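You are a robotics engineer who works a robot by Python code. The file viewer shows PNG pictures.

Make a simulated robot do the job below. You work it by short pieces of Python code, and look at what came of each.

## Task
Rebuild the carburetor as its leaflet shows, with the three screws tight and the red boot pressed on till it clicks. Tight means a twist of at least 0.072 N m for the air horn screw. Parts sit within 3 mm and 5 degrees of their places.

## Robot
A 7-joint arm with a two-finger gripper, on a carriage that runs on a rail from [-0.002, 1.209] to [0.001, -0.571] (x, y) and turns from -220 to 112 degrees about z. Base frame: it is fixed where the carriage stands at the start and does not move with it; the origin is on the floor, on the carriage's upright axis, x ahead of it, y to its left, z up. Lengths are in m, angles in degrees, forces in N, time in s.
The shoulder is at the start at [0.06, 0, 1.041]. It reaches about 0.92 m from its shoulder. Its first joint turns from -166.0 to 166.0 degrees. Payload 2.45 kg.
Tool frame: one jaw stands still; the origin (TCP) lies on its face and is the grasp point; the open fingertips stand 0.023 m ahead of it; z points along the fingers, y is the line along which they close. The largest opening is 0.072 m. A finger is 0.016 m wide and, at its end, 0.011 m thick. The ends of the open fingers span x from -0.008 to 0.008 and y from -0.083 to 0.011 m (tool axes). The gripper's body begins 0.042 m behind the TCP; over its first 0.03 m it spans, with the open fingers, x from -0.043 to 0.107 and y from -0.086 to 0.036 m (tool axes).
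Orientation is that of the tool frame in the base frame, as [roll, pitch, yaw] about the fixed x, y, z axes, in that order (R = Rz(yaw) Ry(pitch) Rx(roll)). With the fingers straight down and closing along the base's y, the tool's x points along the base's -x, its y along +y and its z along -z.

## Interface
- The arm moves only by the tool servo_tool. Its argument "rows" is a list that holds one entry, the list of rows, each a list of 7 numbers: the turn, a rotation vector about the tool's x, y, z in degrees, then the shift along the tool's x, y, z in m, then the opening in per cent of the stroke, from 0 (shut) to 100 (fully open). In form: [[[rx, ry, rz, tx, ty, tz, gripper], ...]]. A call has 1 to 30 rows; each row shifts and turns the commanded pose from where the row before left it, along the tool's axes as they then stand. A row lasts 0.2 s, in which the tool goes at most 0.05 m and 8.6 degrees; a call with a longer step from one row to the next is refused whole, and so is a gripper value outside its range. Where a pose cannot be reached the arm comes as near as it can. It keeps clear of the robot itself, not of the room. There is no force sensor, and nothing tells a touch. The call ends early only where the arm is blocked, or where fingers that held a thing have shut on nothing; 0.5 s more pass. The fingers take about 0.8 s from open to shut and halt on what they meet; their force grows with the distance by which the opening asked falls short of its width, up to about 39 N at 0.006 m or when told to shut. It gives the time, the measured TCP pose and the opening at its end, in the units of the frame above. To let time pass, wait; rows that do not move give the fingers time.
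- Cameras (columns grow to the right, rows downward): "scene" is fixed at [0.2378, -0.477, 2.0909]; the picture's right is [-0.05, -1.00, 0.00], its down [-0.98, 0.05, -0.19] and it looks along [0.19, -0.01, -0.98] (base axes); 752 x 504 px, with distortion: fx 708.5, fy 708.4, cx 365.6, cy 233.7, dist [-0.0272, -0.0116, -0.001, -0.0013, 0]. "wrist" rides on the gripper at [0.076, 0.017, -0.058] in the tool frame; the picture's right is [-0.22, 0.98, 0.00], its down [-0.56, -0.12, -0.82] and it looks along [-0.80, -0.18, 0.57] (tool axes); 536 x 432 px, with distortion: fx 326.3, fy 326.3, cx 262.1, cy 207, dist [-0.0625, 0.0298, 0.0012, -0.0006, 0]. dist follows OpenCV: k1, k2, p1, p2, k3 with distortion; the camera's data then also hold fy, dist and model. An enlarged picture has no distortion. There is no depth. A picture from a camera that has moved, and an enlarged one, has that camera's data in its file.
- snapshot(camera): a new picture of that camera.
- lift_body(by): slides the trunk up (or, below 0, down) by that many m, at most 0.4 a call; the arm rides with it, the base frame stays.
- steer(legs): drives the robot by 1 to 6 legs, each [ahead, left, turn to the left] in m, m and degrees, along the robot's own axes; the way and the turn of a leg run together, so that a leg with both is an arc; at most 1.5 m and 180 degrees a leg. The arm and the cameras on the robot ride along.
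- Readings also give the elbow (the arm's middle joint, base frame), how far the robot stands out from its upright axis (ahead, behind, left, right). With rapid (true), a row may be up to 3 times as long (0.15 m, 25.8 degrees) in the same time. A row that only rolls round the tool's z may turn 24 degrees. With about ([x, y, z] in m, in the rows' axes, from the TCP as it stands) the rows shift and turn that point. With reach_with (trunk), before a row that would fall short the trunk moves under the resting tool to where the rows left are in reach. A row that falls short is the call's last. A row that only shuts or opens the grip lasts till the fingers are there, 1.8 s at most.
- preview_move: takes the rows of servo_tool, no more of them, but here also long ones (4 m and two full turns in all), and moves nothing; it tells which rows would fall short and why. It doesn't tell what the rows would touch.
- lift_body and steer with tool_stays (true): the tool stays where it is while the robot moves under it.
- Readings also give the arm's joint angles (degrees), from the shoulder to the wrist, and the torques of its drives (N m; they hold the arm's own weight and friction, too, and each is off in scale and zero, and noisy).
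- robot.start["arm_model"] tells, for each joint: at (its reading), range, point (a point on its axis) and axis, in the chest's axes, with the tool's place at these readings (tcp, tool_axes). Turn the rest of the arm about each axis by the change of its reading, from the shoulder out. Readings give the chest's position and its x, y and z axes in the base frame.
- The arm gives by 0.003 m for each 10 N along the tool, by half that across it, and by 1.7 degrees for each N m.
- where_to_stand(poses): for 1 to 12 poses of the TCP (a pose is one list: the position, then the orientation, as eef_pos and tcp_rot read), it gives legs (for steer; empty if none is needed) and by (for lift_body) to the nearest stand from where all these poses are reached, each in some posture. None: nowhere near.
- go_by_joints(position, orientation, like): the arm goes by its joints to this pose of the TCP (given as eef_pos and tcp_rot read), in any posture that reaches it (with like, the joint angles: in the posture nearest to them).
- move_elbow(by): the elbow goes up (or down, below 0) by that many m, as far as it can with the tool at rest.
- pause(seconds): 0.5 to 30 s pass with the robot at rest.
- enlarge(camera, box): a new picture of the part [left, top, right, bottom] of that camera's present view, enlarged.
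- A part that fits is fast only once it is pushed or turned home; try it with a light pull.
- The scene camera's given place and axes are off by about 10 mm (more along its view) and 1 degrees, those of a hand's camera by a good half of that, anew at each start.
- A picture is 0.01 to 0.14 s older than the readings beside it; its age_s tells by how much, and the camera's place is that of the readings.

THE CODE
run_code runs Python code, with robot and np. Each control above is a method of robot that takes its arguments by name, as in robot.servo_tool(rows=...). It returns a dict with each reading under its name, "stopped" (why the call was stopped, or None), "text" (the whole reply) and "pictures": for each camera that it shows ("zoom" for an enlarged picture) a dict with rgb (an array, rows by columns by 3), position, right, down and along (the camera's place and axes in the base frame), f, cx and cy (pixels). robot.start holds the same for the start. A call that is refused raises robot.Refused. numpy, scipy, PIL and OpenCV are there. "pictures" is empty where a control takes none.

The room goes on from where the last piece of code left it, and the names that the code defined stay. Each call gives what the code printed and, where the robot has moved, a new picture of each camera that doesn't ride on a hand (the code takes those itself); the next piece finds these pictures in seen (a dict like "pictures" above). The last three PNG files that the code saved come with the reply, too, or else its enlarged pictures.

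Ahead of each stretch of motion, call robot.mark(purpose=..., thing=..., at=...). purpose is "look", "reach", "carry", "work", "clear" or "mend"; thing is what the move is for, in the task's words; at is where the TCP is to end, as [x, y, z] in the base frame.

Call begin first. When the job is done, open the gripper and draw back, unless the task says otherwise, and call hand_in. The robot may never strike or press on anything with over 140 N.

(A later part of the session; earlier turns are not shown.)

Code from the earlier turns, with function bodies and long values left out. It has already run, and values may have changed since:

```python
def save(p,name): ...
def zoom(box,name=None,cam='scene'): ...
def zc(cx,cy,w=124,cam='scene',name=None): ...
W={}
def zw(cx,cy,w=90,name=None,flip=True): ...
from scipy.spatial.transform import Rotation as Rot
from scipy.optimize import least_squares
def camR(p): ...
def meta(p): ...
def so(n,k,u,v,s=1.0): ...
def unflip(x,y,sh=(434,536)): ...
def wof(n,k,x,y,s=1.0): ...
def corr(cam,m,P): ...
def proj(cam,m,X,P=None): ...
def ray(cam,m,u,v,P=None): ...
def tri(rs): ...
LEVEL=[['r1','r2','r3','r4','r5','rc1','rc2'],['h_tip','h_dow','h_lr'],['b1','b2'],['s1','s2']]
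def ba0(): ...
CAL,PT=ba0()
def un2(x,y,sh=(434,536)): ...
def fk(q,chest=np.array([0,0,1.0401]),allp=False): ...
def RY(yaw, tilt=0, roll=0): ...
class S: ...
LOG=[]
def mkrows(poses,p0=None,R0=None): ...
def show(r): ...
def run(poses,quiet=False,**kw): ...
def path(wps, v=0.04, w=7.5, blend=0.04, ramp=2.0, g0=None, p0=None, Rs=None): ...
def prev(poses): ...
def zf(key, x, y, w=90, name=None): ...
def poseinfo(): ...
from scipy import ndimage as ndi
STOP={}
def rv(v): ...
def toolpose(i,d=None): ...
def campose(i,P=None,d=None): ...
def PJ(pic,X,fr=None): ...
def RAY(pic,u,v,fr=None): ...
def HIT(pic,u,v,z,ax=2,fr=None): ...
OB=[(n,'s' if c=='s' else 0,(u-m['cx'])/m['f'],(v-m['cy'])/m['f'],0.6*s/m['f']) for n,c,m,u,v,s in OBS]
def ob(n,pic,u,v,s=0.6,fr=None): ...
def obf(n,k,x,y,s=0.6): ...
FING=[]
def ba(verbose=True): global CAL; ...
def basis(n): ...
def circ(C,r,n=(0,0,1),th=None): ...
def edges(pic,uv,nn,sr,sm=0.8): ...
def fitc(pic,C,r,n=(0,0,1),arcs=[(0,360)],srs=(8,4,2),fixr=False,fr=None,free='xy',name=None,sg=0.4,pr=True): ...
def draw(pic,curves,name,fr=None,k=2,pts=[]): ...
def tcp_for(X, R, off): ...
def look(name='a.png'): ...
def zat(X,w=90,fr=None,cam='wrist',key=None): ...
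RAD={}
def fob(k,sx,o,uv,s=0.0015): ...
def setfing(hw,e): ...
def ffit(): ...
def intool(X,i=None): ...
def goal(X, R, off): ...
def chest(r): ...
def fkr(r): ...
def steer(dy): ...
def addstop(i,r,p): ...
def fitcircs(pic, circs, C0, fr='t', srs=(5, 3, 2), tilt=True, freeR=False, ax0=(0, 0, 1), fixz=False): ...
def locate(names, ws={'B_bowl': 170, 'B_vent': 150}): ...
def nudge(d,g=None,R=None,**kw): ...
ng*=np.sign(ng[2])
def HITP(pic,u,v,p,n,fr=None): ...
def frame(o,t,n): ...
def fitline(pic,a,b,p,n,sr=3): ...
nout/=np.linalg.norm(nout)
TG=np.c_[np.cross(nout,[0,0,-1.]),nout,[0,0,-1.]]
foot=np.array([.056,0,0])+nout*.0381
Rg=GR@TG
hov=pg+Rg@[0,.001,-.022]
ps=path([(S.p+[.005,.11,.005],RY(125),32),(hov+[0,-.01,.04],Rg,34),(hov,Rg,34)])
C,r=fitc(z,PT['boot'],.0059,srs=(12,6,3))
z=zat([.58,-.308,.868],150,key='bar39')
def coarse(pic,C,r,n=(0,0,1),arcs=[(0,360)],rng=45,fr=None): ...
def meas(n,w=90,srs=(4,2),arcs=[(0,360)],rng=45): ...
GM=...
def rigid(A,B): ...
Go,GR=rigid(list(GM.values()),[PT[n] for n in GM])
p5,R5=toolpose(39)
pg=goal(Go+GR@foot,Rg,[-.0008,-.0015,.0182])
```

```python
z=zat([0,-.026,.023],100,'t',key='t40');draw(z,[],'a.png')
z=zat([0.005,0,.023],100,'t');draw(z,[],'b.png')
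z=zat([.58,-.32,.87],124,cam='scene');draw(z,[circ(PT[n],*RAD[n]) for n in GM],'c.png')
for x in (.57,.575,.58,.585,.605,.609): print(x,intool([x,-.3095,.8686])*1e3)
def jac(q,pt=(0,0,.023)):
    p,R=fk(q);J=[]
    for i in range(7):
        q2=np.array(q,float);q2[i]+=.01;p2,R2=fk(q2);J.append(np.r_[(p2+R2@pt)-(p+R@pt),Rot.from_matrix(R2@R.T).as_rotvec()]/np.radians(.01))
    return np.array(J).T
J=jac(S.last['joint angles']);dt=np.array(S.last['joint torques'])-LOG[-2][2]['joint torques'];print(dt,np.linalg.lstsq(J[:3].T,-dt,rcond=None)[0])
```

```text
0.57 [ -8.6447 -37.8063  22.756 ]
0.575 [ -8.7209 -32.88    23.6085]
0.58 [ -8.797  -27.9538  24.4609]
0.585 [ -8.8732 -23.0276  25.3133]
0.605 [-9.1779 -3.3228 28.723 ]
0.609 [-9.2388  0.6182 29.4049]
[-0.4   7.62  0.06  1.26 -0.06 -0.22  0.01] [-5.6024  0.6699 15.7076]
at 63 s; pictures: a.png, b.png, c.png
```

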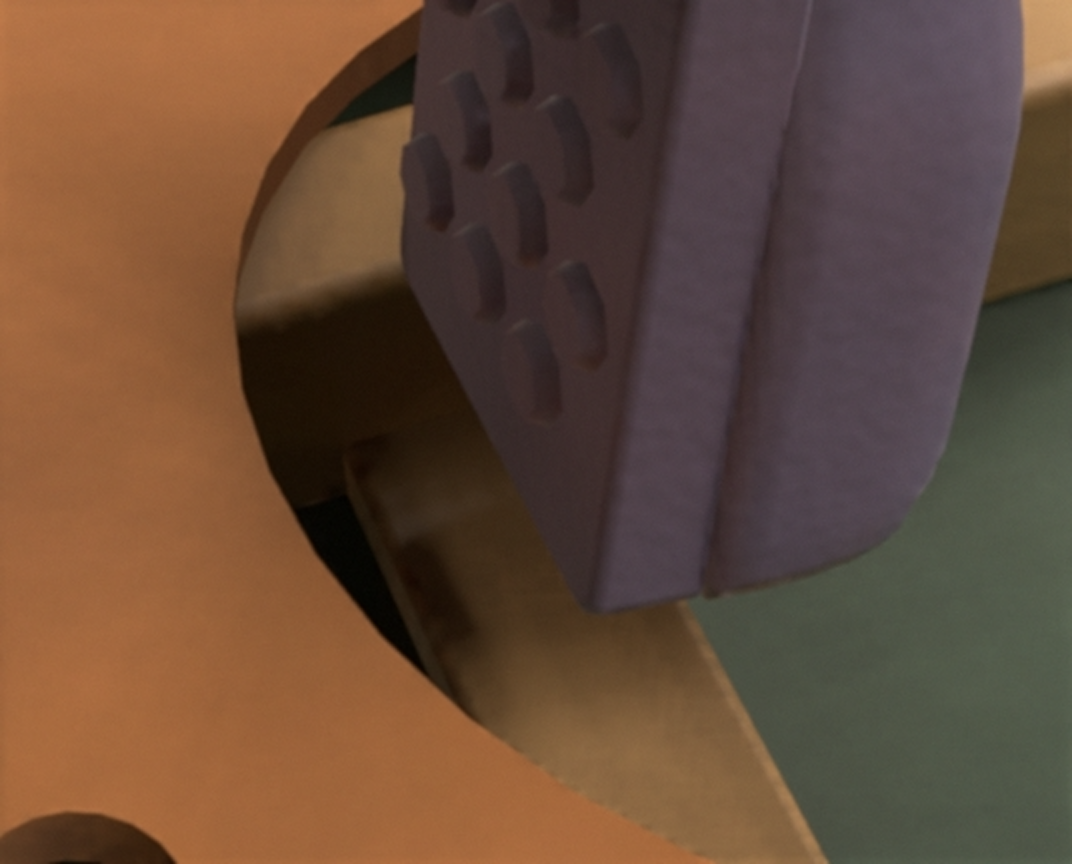

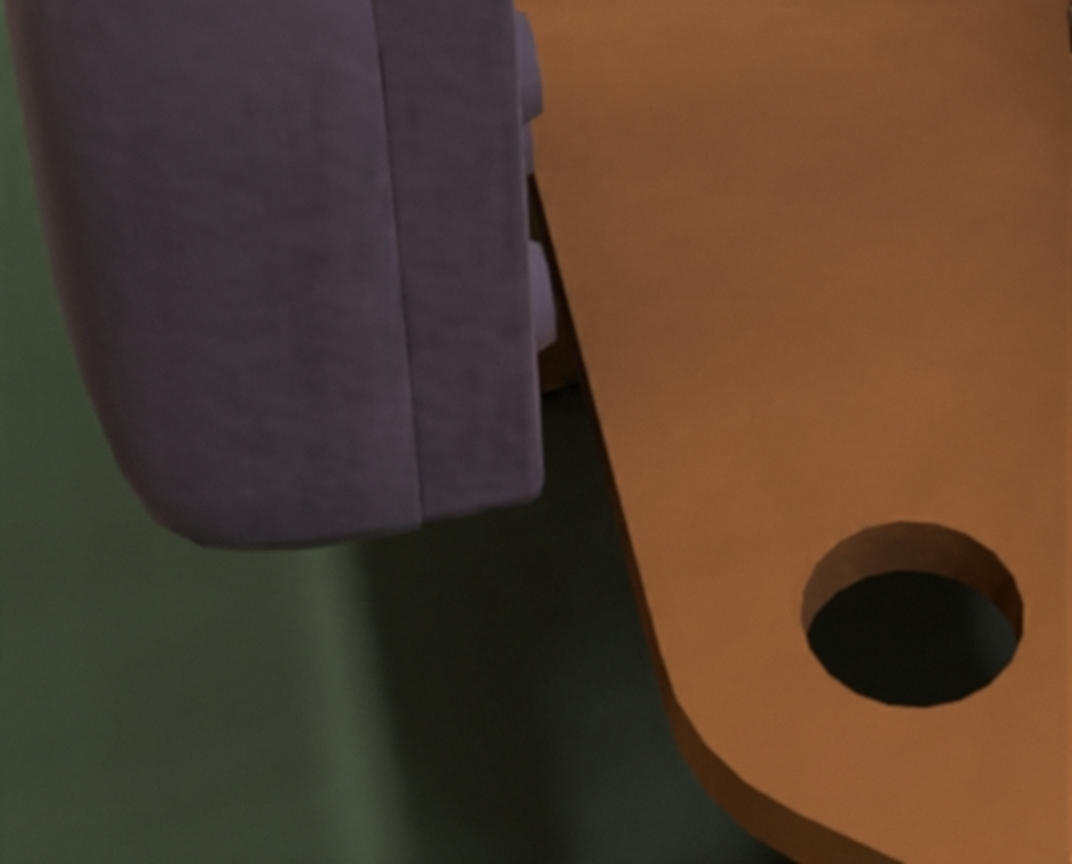

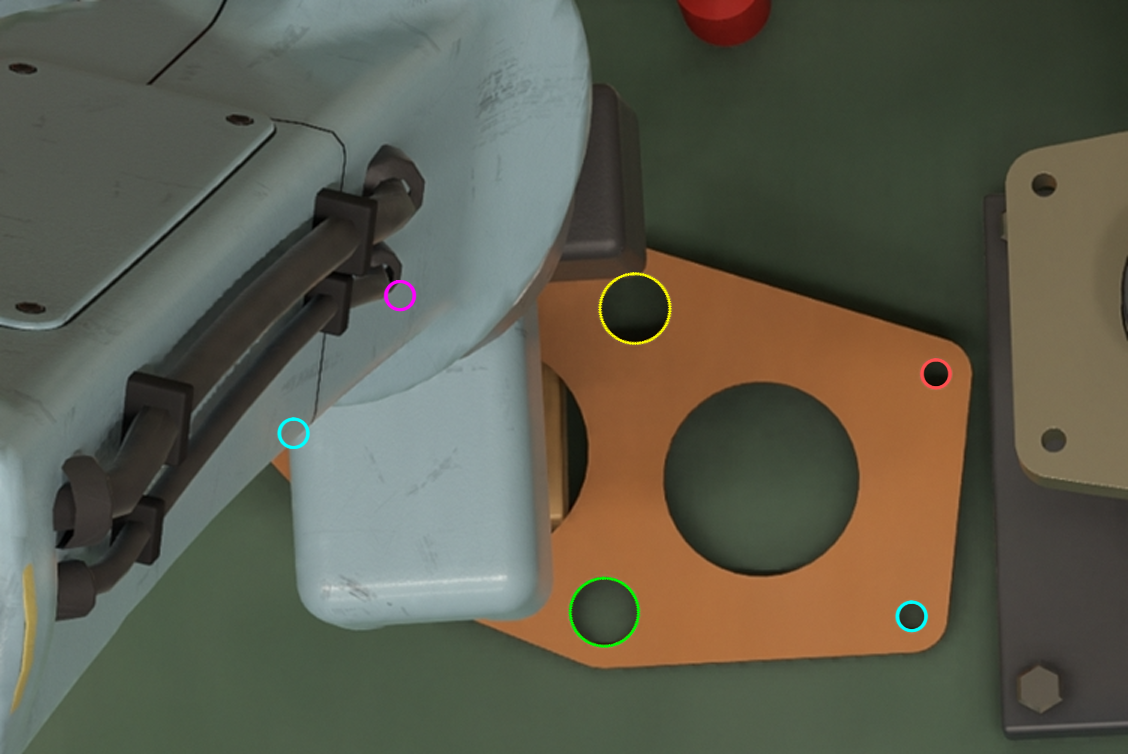

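```python
robot.mark(purpose='mend',thing='gasket',at=list(map(float,S.p+Rg@[.0016,0,0])))
p0=S.p.copy()
run([(p0+Rg@[.0003,0,-.005],Rg,34),(p0+Rg@[.0016,-.0004,-.005],Rg,34),(p0+Rg@[.0016,-.0005,-.003],Rg,34),(p0+Rg@[.0016,-.0005,-.0003],Rg,34)]);look(None);locate(['g_dow','g_tip','g_lo','g_up'])
print(intool(Go+GR@foot)*1e3)
z=zat([0,-.014,.023],170,'t');draw(z,[],'a.png')
```

```text
t 63.6 pos [0.6026, -0.2972, 0.893] rot [170.3, 0.4, 90.9] open 0.0235 | err mm [-0.8  2.  -0.3] deg [-0.13  0.25 -0.09] stopped None
   q [-12.3, 43.0, -18.1, 104.5, 19.7, 30.8, 57.6] tau [2.15, -30.46, -1.32, -6.06, 0.32, -0.07, -0.01] chest [0.0005, -0.2986, 1.0401]
stop 41 vs cmd mm: fk [-1.3  0.7 -2. ] read [-0.8  2.  -0.3] cam [-1.7  0.3 -1.7] rot [-0.14  0.18 -0.09]
g_dow [ 597.38 -287.97  872.93] D 5.69 inl 120 / 120 med 0.24
g_tip [ 571.59 -265.91  868.54] D 5.7 inl 120 / 120 med 0.23
g_lo [ 534.03 -325.33  861.95] D 13.45 inl 120 / 120 med 0.24
g_up [ 592.78 -333.89  872.05] D 13.8 inl 119 / 120 med 0.27
located: true-cmd mm [ 0.33  1.29 -1.25] deg [-0.14  0.13 -0.06] res [ 1.7  0.8  0.   0.  -0.6  0.4  0.  -0.1 -0.2  0.   0.2 -0.4  0.2  0.4]
[-2.0543 -1.2991 17.7349]
at 64 s; pictures: scene, a.png
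```

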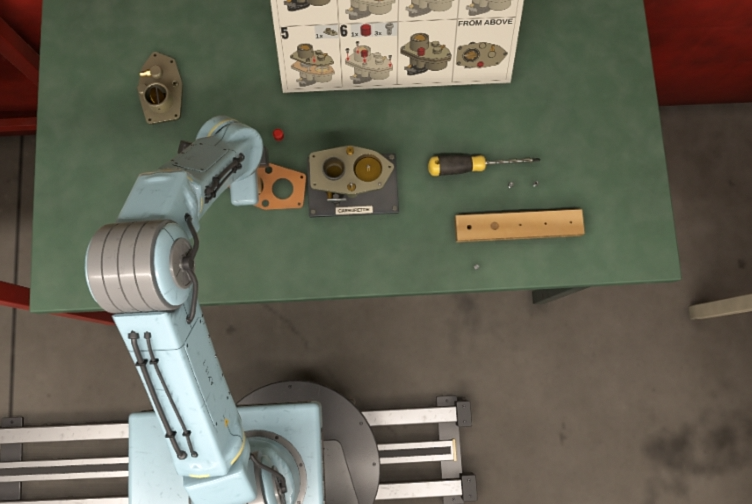

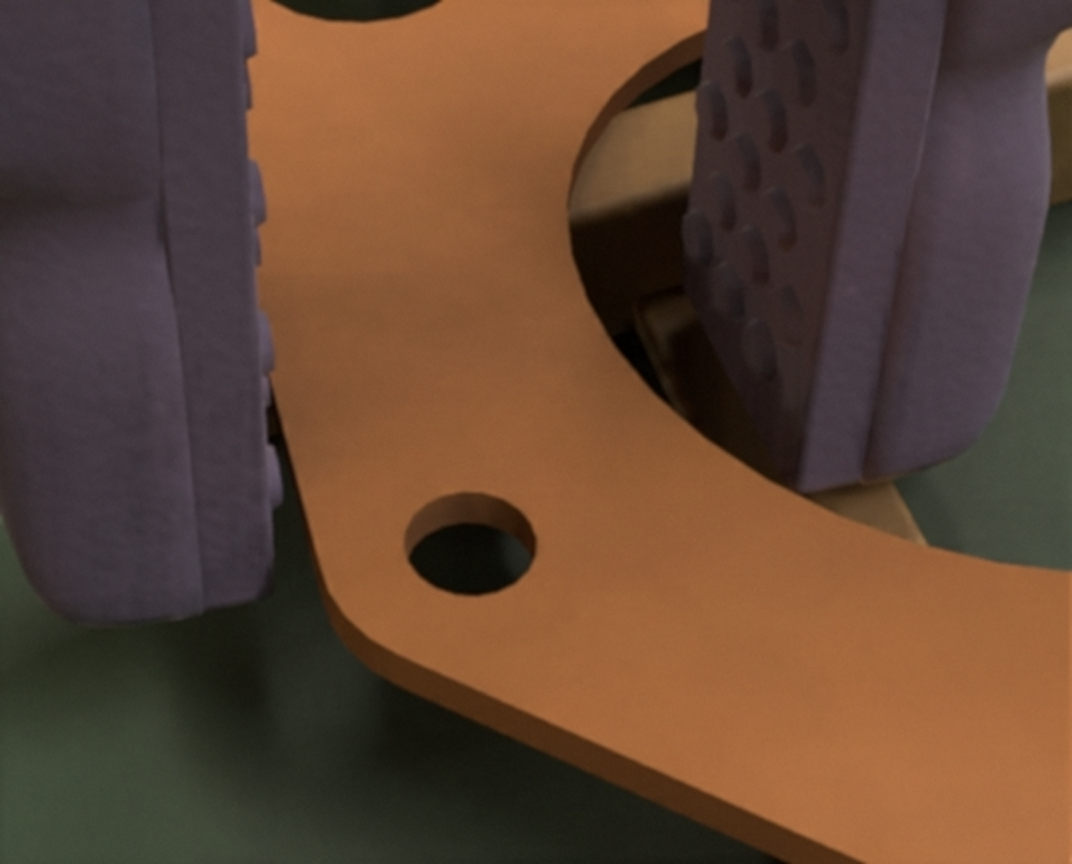

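```python
robot.mark(purpose='reach',thing='gasket',at=list(map(float,S.p)))
p0=S.p+Rg@[-.0012,-.001,-.0003];run([(p0,Rg,34),(p0,Rg,17)]);look(None)
GR_={'g_tip':.0028,'g_dow':.0028,'g_up':.00685,'g_lo':.00668,'g_ru':.0028}
def heldpose(model,rad,t0,R0,rng=40,arcs={},ws={}):
    O=[];X=[]
    for n in rad:
        C=t0+R0@model[n];z=zat(C,ws.get(n,90),'t');a=arcs.get(n,[(0,360)]);C=coarse(z,C,rad[n],R0[:,2],a,rng,'t');C,r=fitc(z,C,rad[n],R0[:,2],a,(4,2),fr='t',fixr=n in arcs)
        uv=PJ(z,C,'t');O.append([(uv[0]-z['cx'])/z['f'],(uv[1]-z['cy'])/z['f']]);X.append(model[n])
    O=np.array(O);X=np.array(X,float);c,Rc=campose('t')
    def f(x): y=(X@(rv(x[3:])@R0).T+t0+x[:3]-c)@Rc;return np.r_[((y[:,:2]/y[:,2:]-O)/.0003).ravel(),x[3:]/.03]
    s=least_squares(f,np.zeros(6),x_scale=1e-3);print('held: dt',np.round(s.x[:3]*1e3,2),'drot',np.round(np.degrees(s.x[3:]),2),'res',np.round(s.fun[:-3],1),'sd',np.round(np.sqrt(np.diag(np.linalg.inv(s.jac.T@s.jac)))*[1e3,1e3,1e3,57,57,57],2))
    return t0+s.x[:3],rv(s.x[3:])@R0
Rh=TG.T;th=np.array([-.0008,.0003,.018])-Rh@foot
th,Rh=heldpose(GM,GR_,th,Rh);print((th+Rh@foot)*1e3)
robot.mark(purpose='carry',thing='gasket',at=[.524,-.514,.992])
run(path([(S.p+Rg@[0,0,-.025],Rg,17)],v=.012,ramp=1));look()
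th,Rh=heldpose(GM,GR_,th,Rh);print((th+Rh@foot)*1e3)
```

```text
t 64.5 pos [0.6018, -0.2997, 0.8927] rot [170.3, 0.4, 90.9] open 0.0161 | err mm [-0.6  0.8 -0.7] deg [-0.13  0.25 -0.09] stopped None
   q [-12.2, 42.8, -18.0, 104.7, 19.8, 30.7, 57.5] tau [1.74, -30.82, -1.44, -5.63, 0.32, -0.12, -0.02] chest [0.0004, -0.2987, 1.0401]
stop 42 vs cmd mm: fk [-1.1  1.6 -1.1] read [-0.6  0.8 -0.7] cam [ 0.1 -0.4 -1.3] rot [-0.08  0.16 -0.11]
 [ 34.38 -32.56  18.  ] D 5.7 inl 120 / 120 med 0.22
 [12.04 -6.77 18.  ] D 5.67 inl 120 / 120 med 0.24
 [-33.43 -12.18  18.  ] D 13.7 inl 101 / 120 med 0.26
 [-24.11 -71.5   18.  ] D 13.4 inl 118 / 120 med 0.24
 [-91.06 -28.65  18.  ] D 5.57 inl 120 / 120 med 0.24
held: dt [-0.31 -0.47  0.15] drot [ 0.21  0.2  -0.05] res [ 0.1 -0.1 -0.2  0.   0.1  0.2 -0.1  0.1  0.  -0.2] sd [0.04 0.03 0.04 0.05 0.04 0.02]
[-1.0703 -0.2128 18.1412]
t 65.7 pos [0.5973, -0.2987, 0.9164] rot [170.3, 0.4, 90.9] open 0.0161 | err mm [-0.7  1.7 -1.6] deg [-0.13  0.25 -0.09] stopped None
   q [-13.5, 40.0, -19.8, 105.2, 17.7, 33.7, 57.8] tau [1.81, -28.64, -1.68, -6.43, 0.22, 0.06, 0.01] chest [0.0005, -0.2987, 1.0401]
stop 43 vs cmd mm: fk [-1.4  1.  -1.1] read [-0.7  1.7 -1.6] cam [-1.5  0.5 -0.9] rot [-0.14  0.2  -0.08]
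 [ 34.47 -32.39  17.9 ] D 5.71 inl 120 / 120 med 0.24
 [12.   -6.7  18.07] D 5.69 inl 120 / 120 med 0.24
 [-33.73 -12.22  18.21] D 13.79 inl 104 / 120 med 0.22
 [-23.96 -71.41  17.95] D 13.4 inl 120 / 120 med 0.23
 [-91.8  -28.89  18.35] D 5.62 inl 120 / 120 med 0.01
held: dt [ 0.05 -0.01 -0.  ] drot [ 0.01 -0.01  0.07] res [ 0.1 -0.2 -0.1  0.3  0.1 -0.2 -0.1  0.1  0.1 -0. ] sd [0.04 0.03 0.04 0.05 0.04 0.02]
[-1.0758 -0.1502 18.1543]
at 66 s; pictures: scene, a.png
```

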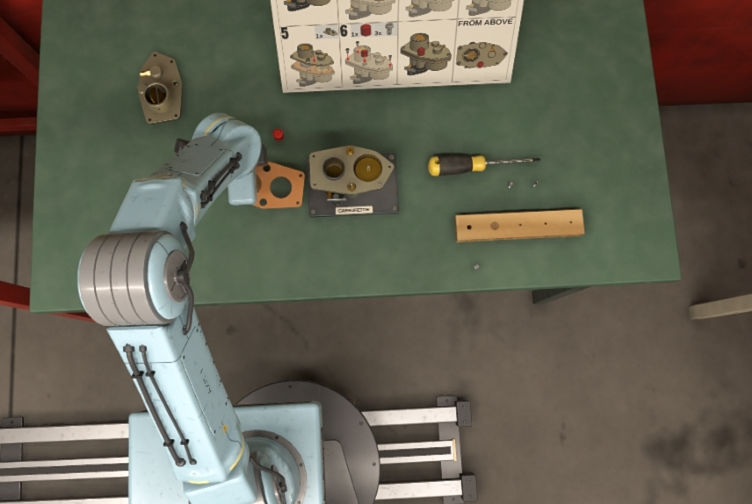

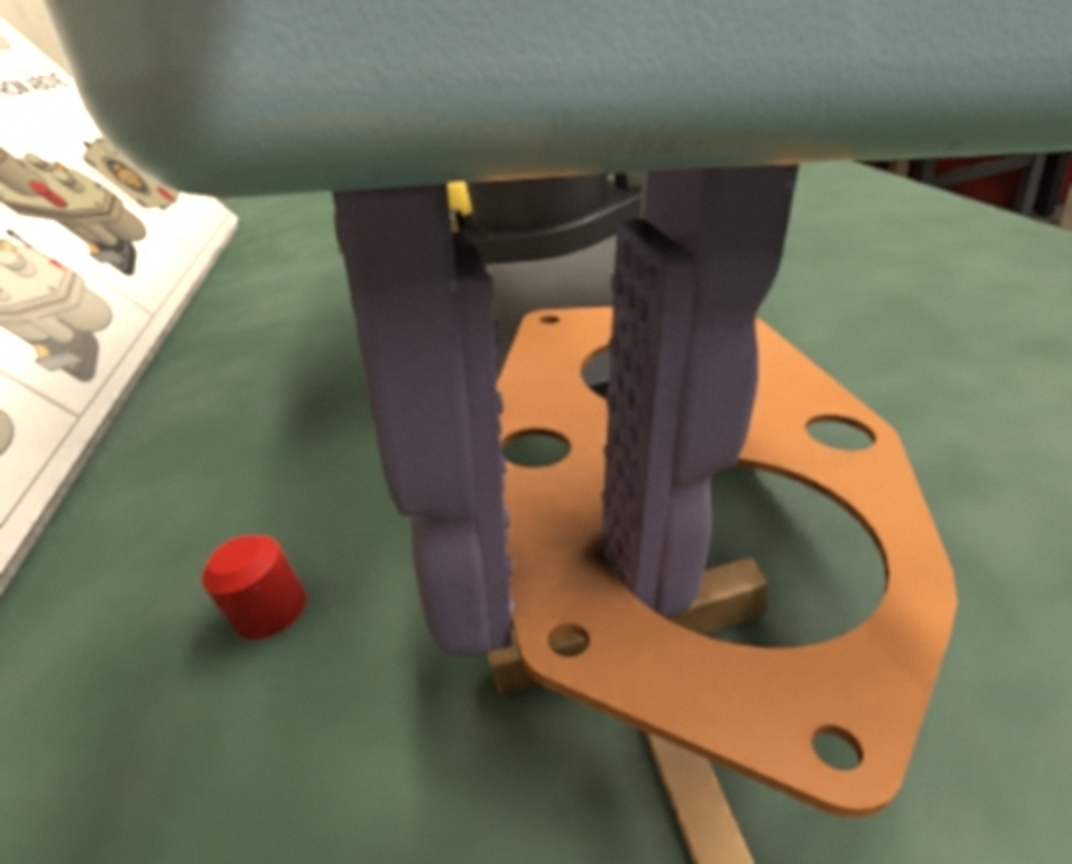

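```python
OB[:]=[o for o in OB if o[1] not in (40,)]
BM={'B_tip':[.092,0,0],'B_pump':[.028,-.031,0],'B_jet':[.028,.029,0],'B_ln':[-.032,-.024,0],'B_lf':[-.032,.024,0],'B_vent':[0,0,0],'B_bowl':[.056,0,0]}
Bo,BR=rigid(list(BM.values()),[PT[n] for n in BM]);print(Bo,Rot.from_matrix(BR).as_euler('xyz',degrees=True))
def placepose(th,Rh,h):
    R=BR@Rh.T;return Bo+[0,0,h]-R@th,R
pp,Rp=placepose(th,Rh,.031);print(pp,Rot.from_matrix(Rp).as_euler('xyz',degrees=True))
ps=path([([.59,-.29,1.03],RY(105),17),([.56,-.39,1.05],RY(185),17),(pp+[0,0,.018],RY(272),17),(pp,Rp,17)],w=8.3,ramp=1.5);print(len(ps));prev(ps)
for p_,R_,g_ in ps[:9]: print(p_,p_+R_@(th+Rh@[-.039,.03,-.002]),p_+R_@(th+Rh@[-.039,-.031,-.002]))
```

```text
rigid res mm [0.05 0.04 0.02 0.02 0.09 0.07 0.03]
[ 0.5619 -0.4514  0.9685] [ -0.0047  -0.011  -89.914 ]
[ 0.5245 -0.5147  1.0177] [179.7742   0.1776 -80.5526]
26
every row is in reach
[ 0.5969 -0.299   0.9335] [ 0.5223 -0.393   0.9018] [ 0.5822 -0.3998  0.9106]
[ 0.5947 -0.2961  0.9646] [ 0.5251 -0.3952  0.9368] [ 0.5858 -0.3979  0.9427]
[ 0.5919 -0.2929  1.0024] [ 0.5294 -0.3977  0.9793] [ 0.5903 -0.3952  0.9815]
[ 0.589  -0.2949  1.0261] [ 0.5367 -0.4057  1.006 ] [ 0.5971 -0.397   1.0057]
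[ 0.586  -0.3033  1.0327] [ 0.5498 -0.4204  1.0125] [ 0.6084 -0.4033  1.0123]
[ 0.583  -0.3135  1.0347] [ 0.5637 -0.4345  1.0146] [ 0.6192 -0.4093  1.0143]
[ 0.5799 -0.3236  1.0367] [ 0.5779 -0.4462  1.0166] [ 0.6293 -0.4134  1.0163]
[ 0.5769 -0.3337  1.0387] [ 0.5922 -0.4553  1.0186] [ 0.6385 -0.4156  1.0184]
[ 0.5738 -0.3439  1.0408] [ 0.6061 -0.4621  1.0206] [ 0.6464 -0.4163  1.0204]
at 66 s; pictures: scene
```

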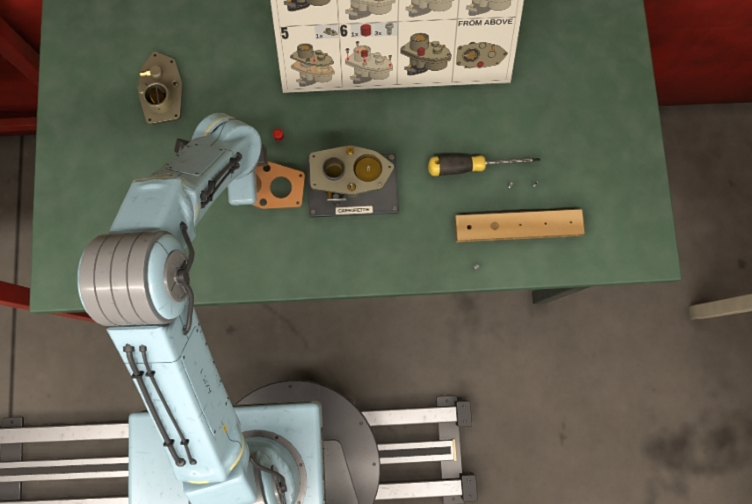

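```python
ps=path([([.59,-.282,1.03],RY(105),17),([.56,-.39,1.05],RY(185),17),(pp+[0,0,.018],RY(272),17),(pp,Rp,17)],w=8.3,ramp=1.5)
run(ps);look();th,Rh=heldpose(GM,GR_,th,Rh)
z=zat(PT['B_bowl']+[0,.015,.02],124,cam='scene');draw(z,[],'b.png')
```

```text
t 71.4 pos [0.5256, -0.514, 1.0172] rot [179.7, 0.2, -80.5] open 0.0161 | err mm [ 1.1  0.7 -0.5] deg [0.01 0.08 0.05] stopped None
   q [37.7, 31.1, 17.5, 98.8, -27.7, 61.0, -131.0] tau [2.38, -28.53, 1.49, -7.79, 0.25, -0.13, -0.04] chest [0.0005, -0.2987, 1.0401]
stop 44 vs cmd mm: fk [ 0.3  0.7 -1.2] read [ 1.1  0.7 -0.5] cam [ 0.1  0.4 -0.8] rot [0.02 0.02 0.01]
 [ 34.53 -32.31  17.91] D 5.7 inl 120 / 120 med 0.23
 [12.01 -6.66 18.09] D 5.7 inl 119 / 120 med 0.23
 [-33.67 -12.27  18.21] D 13.81 inl 104 / 120 med 0.24
 [-23.81 -71.42  17.96] D 13.4 inl 120 / 120 med 0.22
 [-91.65 -29.04  18.34] D 5.62 inl 117 / 120 med 0.06
held: dt [ 0.1  -0.1   0.03] drot [0.   0.01 0.11] res [ 0.1 -0.1 -0.2  0.1  0.1 -0.1 -0.3 -0.   0.2 -0. ] sd [0.04 0.03 0.04 0.05 0.04 0.02]
at 71 s; pictures: scene, a.png, b.png
```

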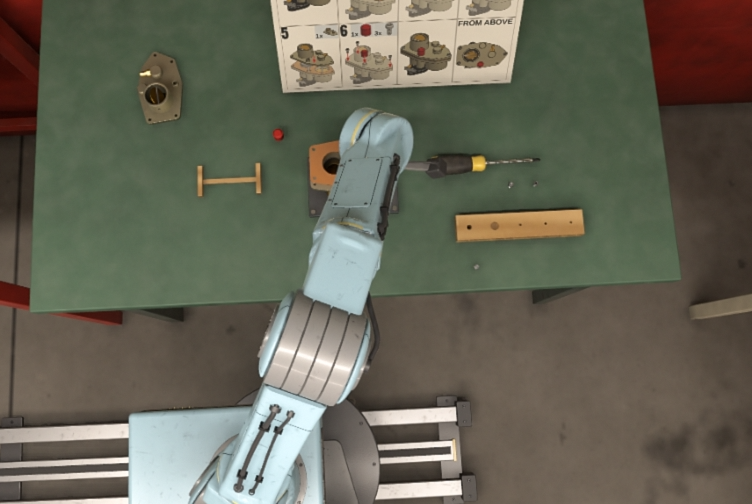

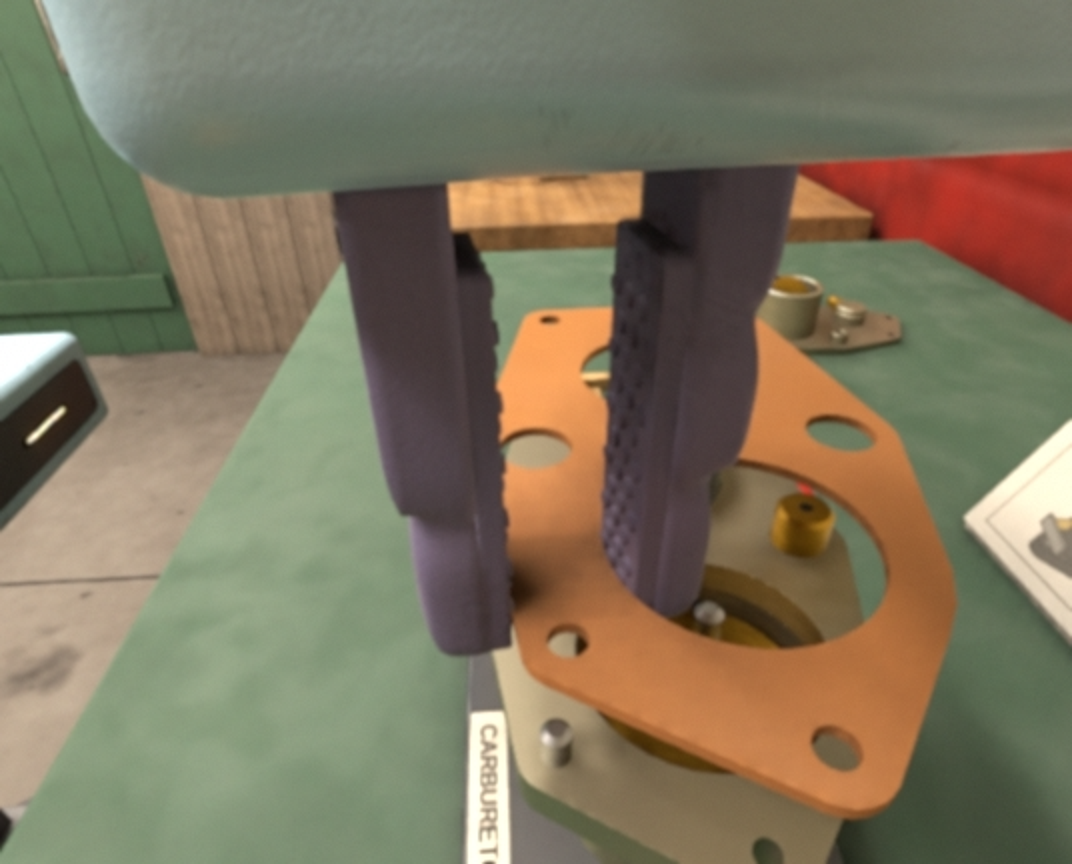

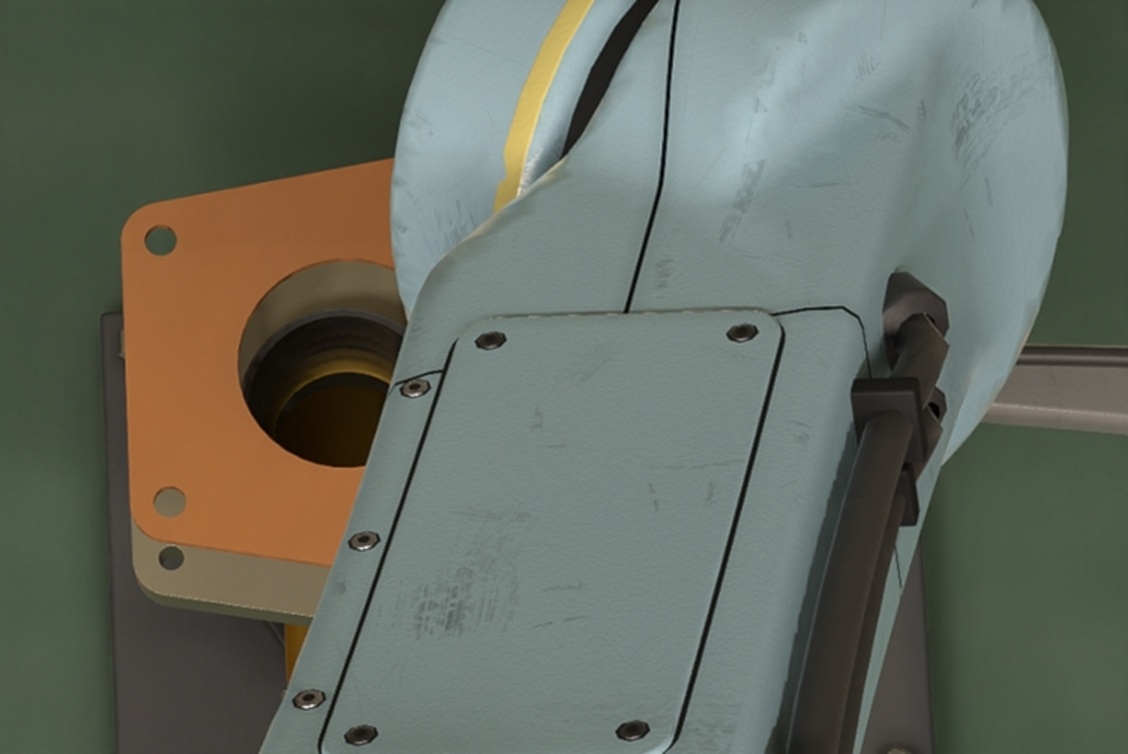

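```python
RAD['B_dowtop']=(.0015,(0,0,1))
def locate(names,ws={'B_bowl':170,'B_vent':150},held=[],arcs={}):
    i=len(LOG)
    for n in names: meas(n,ws.get(n,90),arcs=arcs.get(n,[(0,360)]))
    obs=[o for o in OB if o[1]==i and o[0] in PT];X=np.array([PT[o[0]] for o in obs]);m=np.array([o[2:5] for o in obs]);ss=np.array([.001]*3+[.0015]*3)
    HS=[]
    for pt,r in held:
        p,R=toolpose(i);C=p+R@pt;z=zat(C,124,cam='scene');C=coarse(z,C,r,rng=9);C,_=fitc(z,C,r,srs=(2,1.5));HS.append((pt,z,PJ(z,C)))
    def f(d):
        c,R=campose(i,None,d);y=(X-c)@R;p,Rt=toolpose(i,d)
        return np.concatenate([d/ss,((y[:,:2]/y[:,2:]-m[:,:2])/m[:,2:]).ravel()]+[(PJ(z,p+Rt@pt)-uv)/.4 for pt,z,uv in HS])
    s=least_squares(f,np.zeros(6),x_scale=1e-3);STOP[i]['d']=s.x;p,R=toolpose(i)
    print('located: true-cmd mm',np.round((p-S.p)*1e3,2),'deg',np.round(np.degrees(Rot.from_matrix(R@S.R.T).as_rotvec()),2),'res',np.round(s.fun,1))
def report(th,Rh):
    p,R=toolpose(len(LOG));o=p+R@th;Rw=R@Rh
    for n,q in [('vent',[0,0,0]),('jet',[.028,.029,0]),('pump',[.028,-.031,0]),('dowel',[.074,-.029,0])]: print('  ',n,np.round((o+Rw@q-Bo-BR@q)*1e3,2))
    print('   rot err',np.round(np.degrees(Rot.from_matrix(Rw@BR.T).as_rotvec()),2))
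def cmd_for(p1,R1):
    p,R=toolpose(len(LOG));return p1-(p-S.p),(S.R@R.T)@R1
locate(['B_dowtop','B_tip','h_dow','h_tip'],held=[(th+Rh@GM[n],.0028) for n in ('g_ru','g_rl')]);report(th,Rh)
draw(W['B_tip_44'],[circ(PT['B_tip'],.00225)],'a.png')
z=zat(Bo+BR@[.04,.015,.008],120);draw(z,[circ(PT['B_bowl'],.024),circ(PT['B_jet']+[0,0,.0097],.0015),circ(PT['B_bowl']+[0,0,.0137],.0013)],'b.png')
```

```text
B_dowtop [ 531.7  -523.29  975.64] D 3.01 inl 113 / 120 med 0.03
out of view 144.46675077526817 -2.8442719979615276
B_tip [ 560.67 -541.15  968.53] D 4.52 inl 86 / 120 med 0.2
h_dow [ 811.97 -153.95  864.19] D 5.34 inl 120 / 120 med 0.21
h_tip [ 812.   -153.9   864.18] D 5.41 inl 120 / 120 med 0.2
 [ 540.05 -421.21  998.69] D 5.76 inl 120 / 120 med 0.04
 [ 587.99 -421.29  998.67] D 5.66 inl 120 / 120 med 0.02
located: true-cmd mm [ 1.58 -2.37 -0.35] deg [ 0.76 -0.04  0.17] res [  1.2  -2.9   0.4   8.6  -0.7   1.9   0.4   0.9   0.2  -1.7  -4.2 -31.7   6.1  33.9   2.3   2.1   0.4   0.8]
   vent [ 1.51 -2.11 31.49]
   jet [ 1.54 -2.07 31.15]
   pump [ 1.54 -2.14 31.1 ]
   dowel [ 1.59 -2.13 30.5 ]
   rot err [ 0.74 -0.04  0.06]
at 71 s; pictures: a.png, b.png
```

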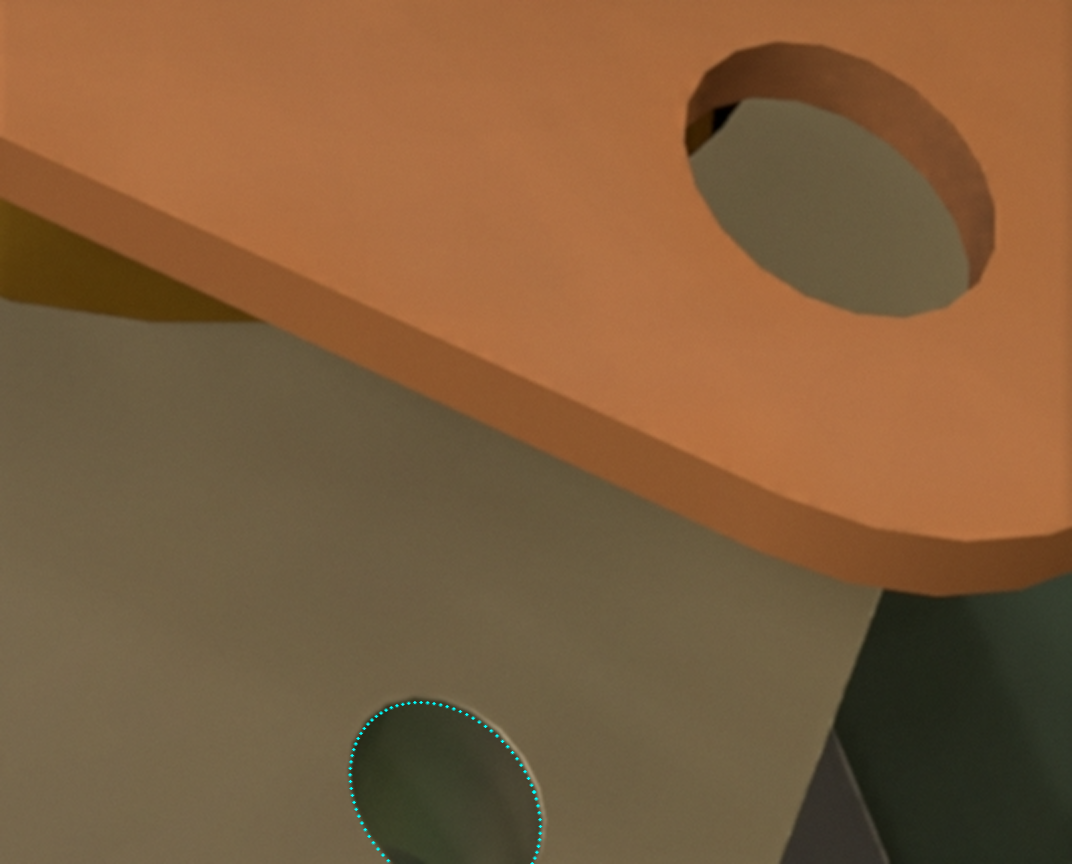

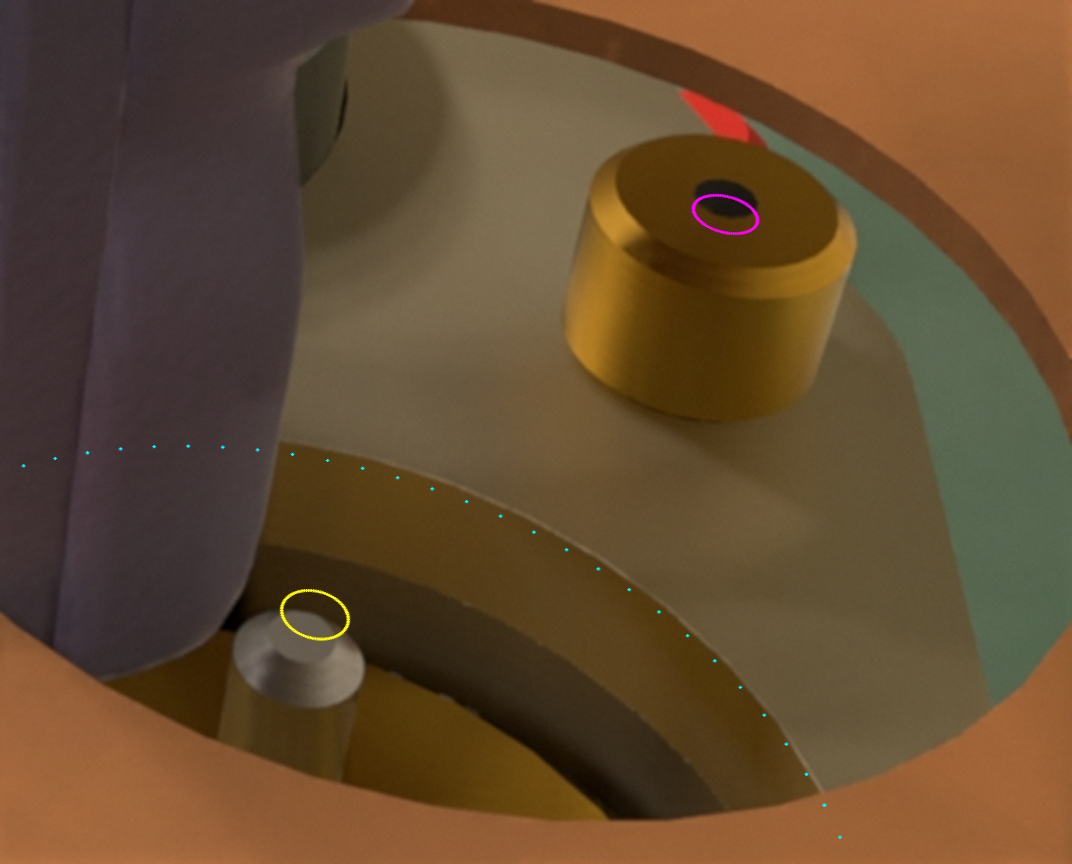

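```python
OB[:]=[o for o in OB if not(o[1]==44 and o[0]=='h_tip')];STOP[44]['d']=np.zeros(6)
meas('h_tip',rng=8)
AX=np.zeros(3)
def toolpose(i,d=None):
    s=STOP[i];d=s['d'] if d is None else d;R=rv(d[3:])@s['R0']; return s['p0']+d[:3]+R@AX,R
def ba(verbose=True):
    global CAL
    cnt={}
    for o in OB: cnt.setdefault(o[0],set()).add(o[1])
    names=sorted(n for n in cnt if len(cnt[n])>1);idx={n:i for i,n in enumerate(names)}
    obs=[o for o in OB if o[0] in idx];st=sorted(set(o[1] for o in obs)-{'s'})
    for n in names:
        if n not in PT:
            rs=[]
            for o in obs:
                if o[0]==n: c,R=campose(o[1]);d=R@np.array([o[2],o[3],1]);rs.append((c,d/np.linalg.norm(d)))
            PT[n]=tri(rs)[0]
    sig=np.array([.007,.007,.015,.012,.012,.012,.007,.007,.012,.01,.01,.01,.002,.002]);ss=np.array([.0005]*3+[.001]*3)
    grp={s:(np.array([idx[o[0]] for o in obs if o[1]==s]),np.array([o[2:5] for o in obs if o[1]==s])) for s in ['s']+st}
    lev=[[idx[n] for n in g if n in idx] for g in LEVEL];ns=len(st)
    def res(x,det=False):
        P=x[:14];AX[:2]=P[12:];D=x[14:14+6*ns].reshape(-1,6);X=x[14+6*ns:].reshape(-1,3);r=[P/sig,(D/ss).ravel()];o={}
        for j,s in enumerate(['s']+st):
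            c,R=campose(s,P,D[j-1]);ii,m=grp[s];y=(X[ii]-c)@R;e=(y[:,:2]/y[:,2:]-m[:,:2])/m[:,2:];r.append(e.ravel());o[s]=e
        c,R=campose('t',P)
        for pp,a,b,s in FING: y=(pp-c)@R;r.append((y[:2]/y[2]-[a,b])/s)
        if det: return o,np.array(r[-len(FING):])
        for g in lev: z=X[g,2];r.append((z-z.mean())/0.0001)
        return np.concatenate(r)
    s=least_squares(res,np.r_[CAL,AX[:2],np.concatenate([STOP[i]['d'] for i in st]),np.concatenate([PT[n] for n in names])],x_scale=0.001,method='lm')
    CAL=s.x[:12].copy();AX[:2]=s.x[12:14]
    for j,i in enumerate(st): STOP[i]['d']=s.x[14+6*j:20+6*j].copy()
    for n,i in idx.items(): PT[n]=s.x[14+6*ns:].reshape(-1,3)[i].copy()
    if verbose:
        sd=np.sqrt(np.diag(np.linalg.inv(s.jac.T@s.jac)));print('cost',round(s.cost,1),'n',len(s.fun)-len(s.x));print('CAL',CAL,'AX',AX*1e3,sd[12:14]*1e3);print('mount',campose('t')[0]*1e3)
        o,fr=res(s.x,True)
        for k in o:
            for i,e in zip(grp[k][0],o[k]):
                if np.abs(e).max()>2.5: print(' outlier',k,names[i],e)
        for i in st[-4:]: print(' stop',i,STOP[i]['d'][:3]*1e3,np.degrees(STOP[i]['d'][3:]))
ba();th,Rh=heldpose(GM,GR_,th,Rh);Bo,BR=rigid(list(BM.values()),[PT[n] for n in BM])
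locate([],held=[(th+Rh@GM[n],.0028) for n in ('g_ru','g_rl')]);report(th,Rh)
```

```text
h_tip [ 826.1  -122.83  864.18] D 5.33 inl 120 / 120 med 0.14
cost 47.2 n 207
CAL [ 0.0047  0.0023 -0.0016  0.0014  0.005  -0.0014 -0.0063  0.0009  0.013  -0.0092 -0.0071  0.0157] AX [1.5716 0.6617 0.    ] [0.244  0.2126]
mount [ 66.4473   8.4524 -51.2632]
 stop 38 [ 0.3685  0.098  -0.6862] [ 0.0086 -0.0089 -0.0048]
 stop 39 [-0.069  -0.1563 -0.1982] [-0.005  -0.0117 -0.0328]
 stop 41 [-0.1574 -0.1493 -0.0733] [-0.0016 -0.0103  0.015 ]
 stop 44 [ 0.4526 -0.3074  0.0922] [-0.0448  0.0033 -0.0392]
 [ 34.44 -32.27  17.92] D 5.69 inl 120 / 120 med 0.24
 [11.97 -6.7  18.1 ] D 5.68 inl 119 / 120 med 0.22
 [-33.62 -12.33  18.24] D 13.79 inl 104 / 120 med 0.24
 [-23.74 -71.34  17.97] D 13.38 inl 120 / 120 med 0.21
 [-91.5  -29.12  18.38] D 5.61 inl 118 / 120 med 0.07
held: dt [-0.17 -0.13  0.18] drot [ 0.02 -0.01  0.04] res [ 0.2 -0.2 -0.2  0.3  0.1 -0.1 -0.2  0.1  0.3 -0.1] sd [0.04 0.03 0.04 0.05 0.04 0.02]
rigid res mm [0.03 0.03 0.01 0.03 0.07 0.07 0.03]
 [ 538.77 -420.71  998.52] D 5.74 inl 120 / 120 med 0.03
 [ 586.77 -420.8   998.51] D 5.65 inl 120 / 120 med 0.03
located: true-cmd mm [ 0.46 -1.47 -0.64] deg [ 0.01  0.08 -0.05] res [ 0.5 -0.3  0.2 -0.2  0.6 -0.7  0.5 -0.6 -0.1  0.4  0.1 -0.   0.1 -0.2 -0.   0.6  0.   0.7]
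   vent [ 1.88 -1.85 30.39]
   jet [ 1.79 -1.94 30.35]
   pump [ 1.79 -1.76 30.42]
   dowel [ 1.65 -1.76 30.42]
   rot err [ 0.    0.07 -0.18]
at 71 s; pictures: 337_zoom.png, 338_zoom.png, 339_zoom.png
```

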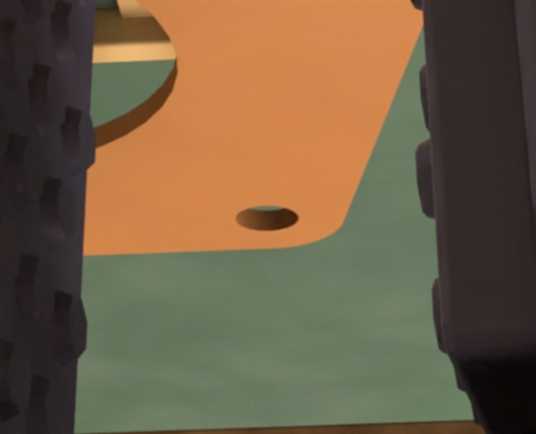

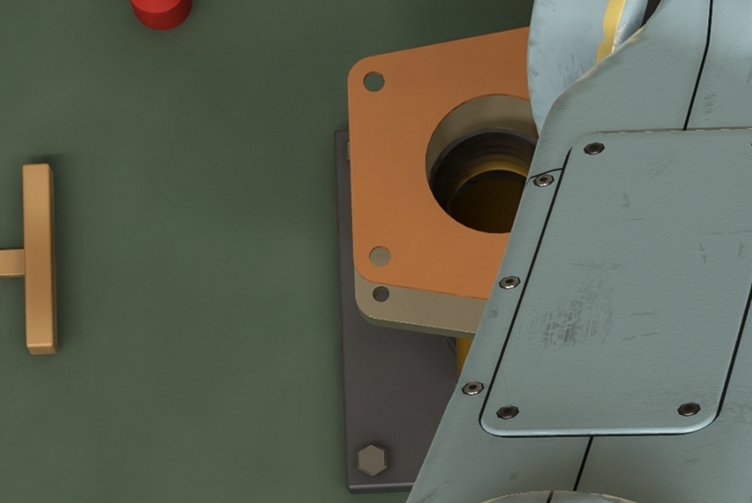

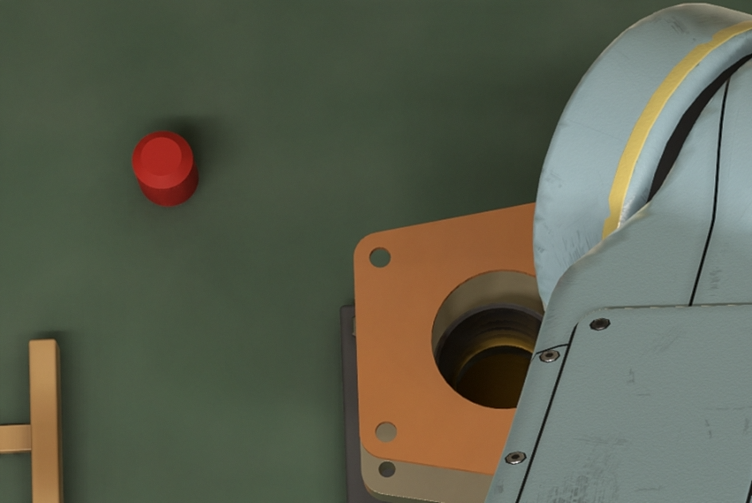

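```python
def tcp_for(X,R,off): return np.array(X,float)-R@(np.array(off,float)+AX)
def goal(X,R,off):
    p,Rt=toolpose(len(LOG));return tcp_for(X,R,off)-(p-Rt@AX-S.p)
pp,Rp=cmd_for(*placepose(th,Rh,.0138));pp=pp+[0,-.00015,0]
run(path([(pp+[0,0,.010],Rp,17),(pp,Rp,17)],v=.007,ramp=1));look()
locate(['B_dowtop'],held=[(th+Rh@GM[n],.0028) for n in ('g_ru','g_rl')]);report(th,Rh)
draw(W['B_dowtop_45'],[circ(PT['B_dowtop'],.0015)],'b.png')
```

```text
t 72.5 pos [0.5216, -0.5128, 1.0007] rot [179.7, 0.1, -80.1] open 0.0161 | err mm [-1.2  0.3 -0.3] deg [-0.08  0.13  0.28] stopped None
   q [37.7, 32.0, 17.3, 100.5, -27.5, 58.0, -130.0] tau [1.7, -27.96, 1.15, -7.28, 0.3, -0.1, 0.0] chest [0.0005, -0.2987, 1.0401]
stop 45 vs cmd mm: fk [-1.2 -0.5 -0.6] read [-1.2  0.3 -0.3] cam [-0.9 -0.1 -0.5] rot [-0.06  0.17  0.29]
B_dowtop [ 531.58 -526.46  975.3 ] D 7.19 inl 11 / 120 med 0.21
 [ 534.54 -419.46  982.06] D 5.59 inl 117 / 120 med 0.16
 [ 582.57 -419.06  981.99] D 5.66 inl 120 / 120 med 0.02
located: true-cmd mm [-1.31 -2.04  1.87] deg [-0.14  0.18  0.47] res [-0.  -0.2  2.3 -0.8  0.   2.1 -0.6  0.5 -0.1 -0.7 -1.  -1.2]
   vent [-2.38 -0.43 16.08]
   jet [-2.12 -0.16 16.1 ]
   pump [-2.12 -0.71 16.21]
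   dowel [-1.7  -0.69 16.32]
   rot err [-0.14  0.1   0.52]
at 73 s; pictures: scene, a.png, b.png
```

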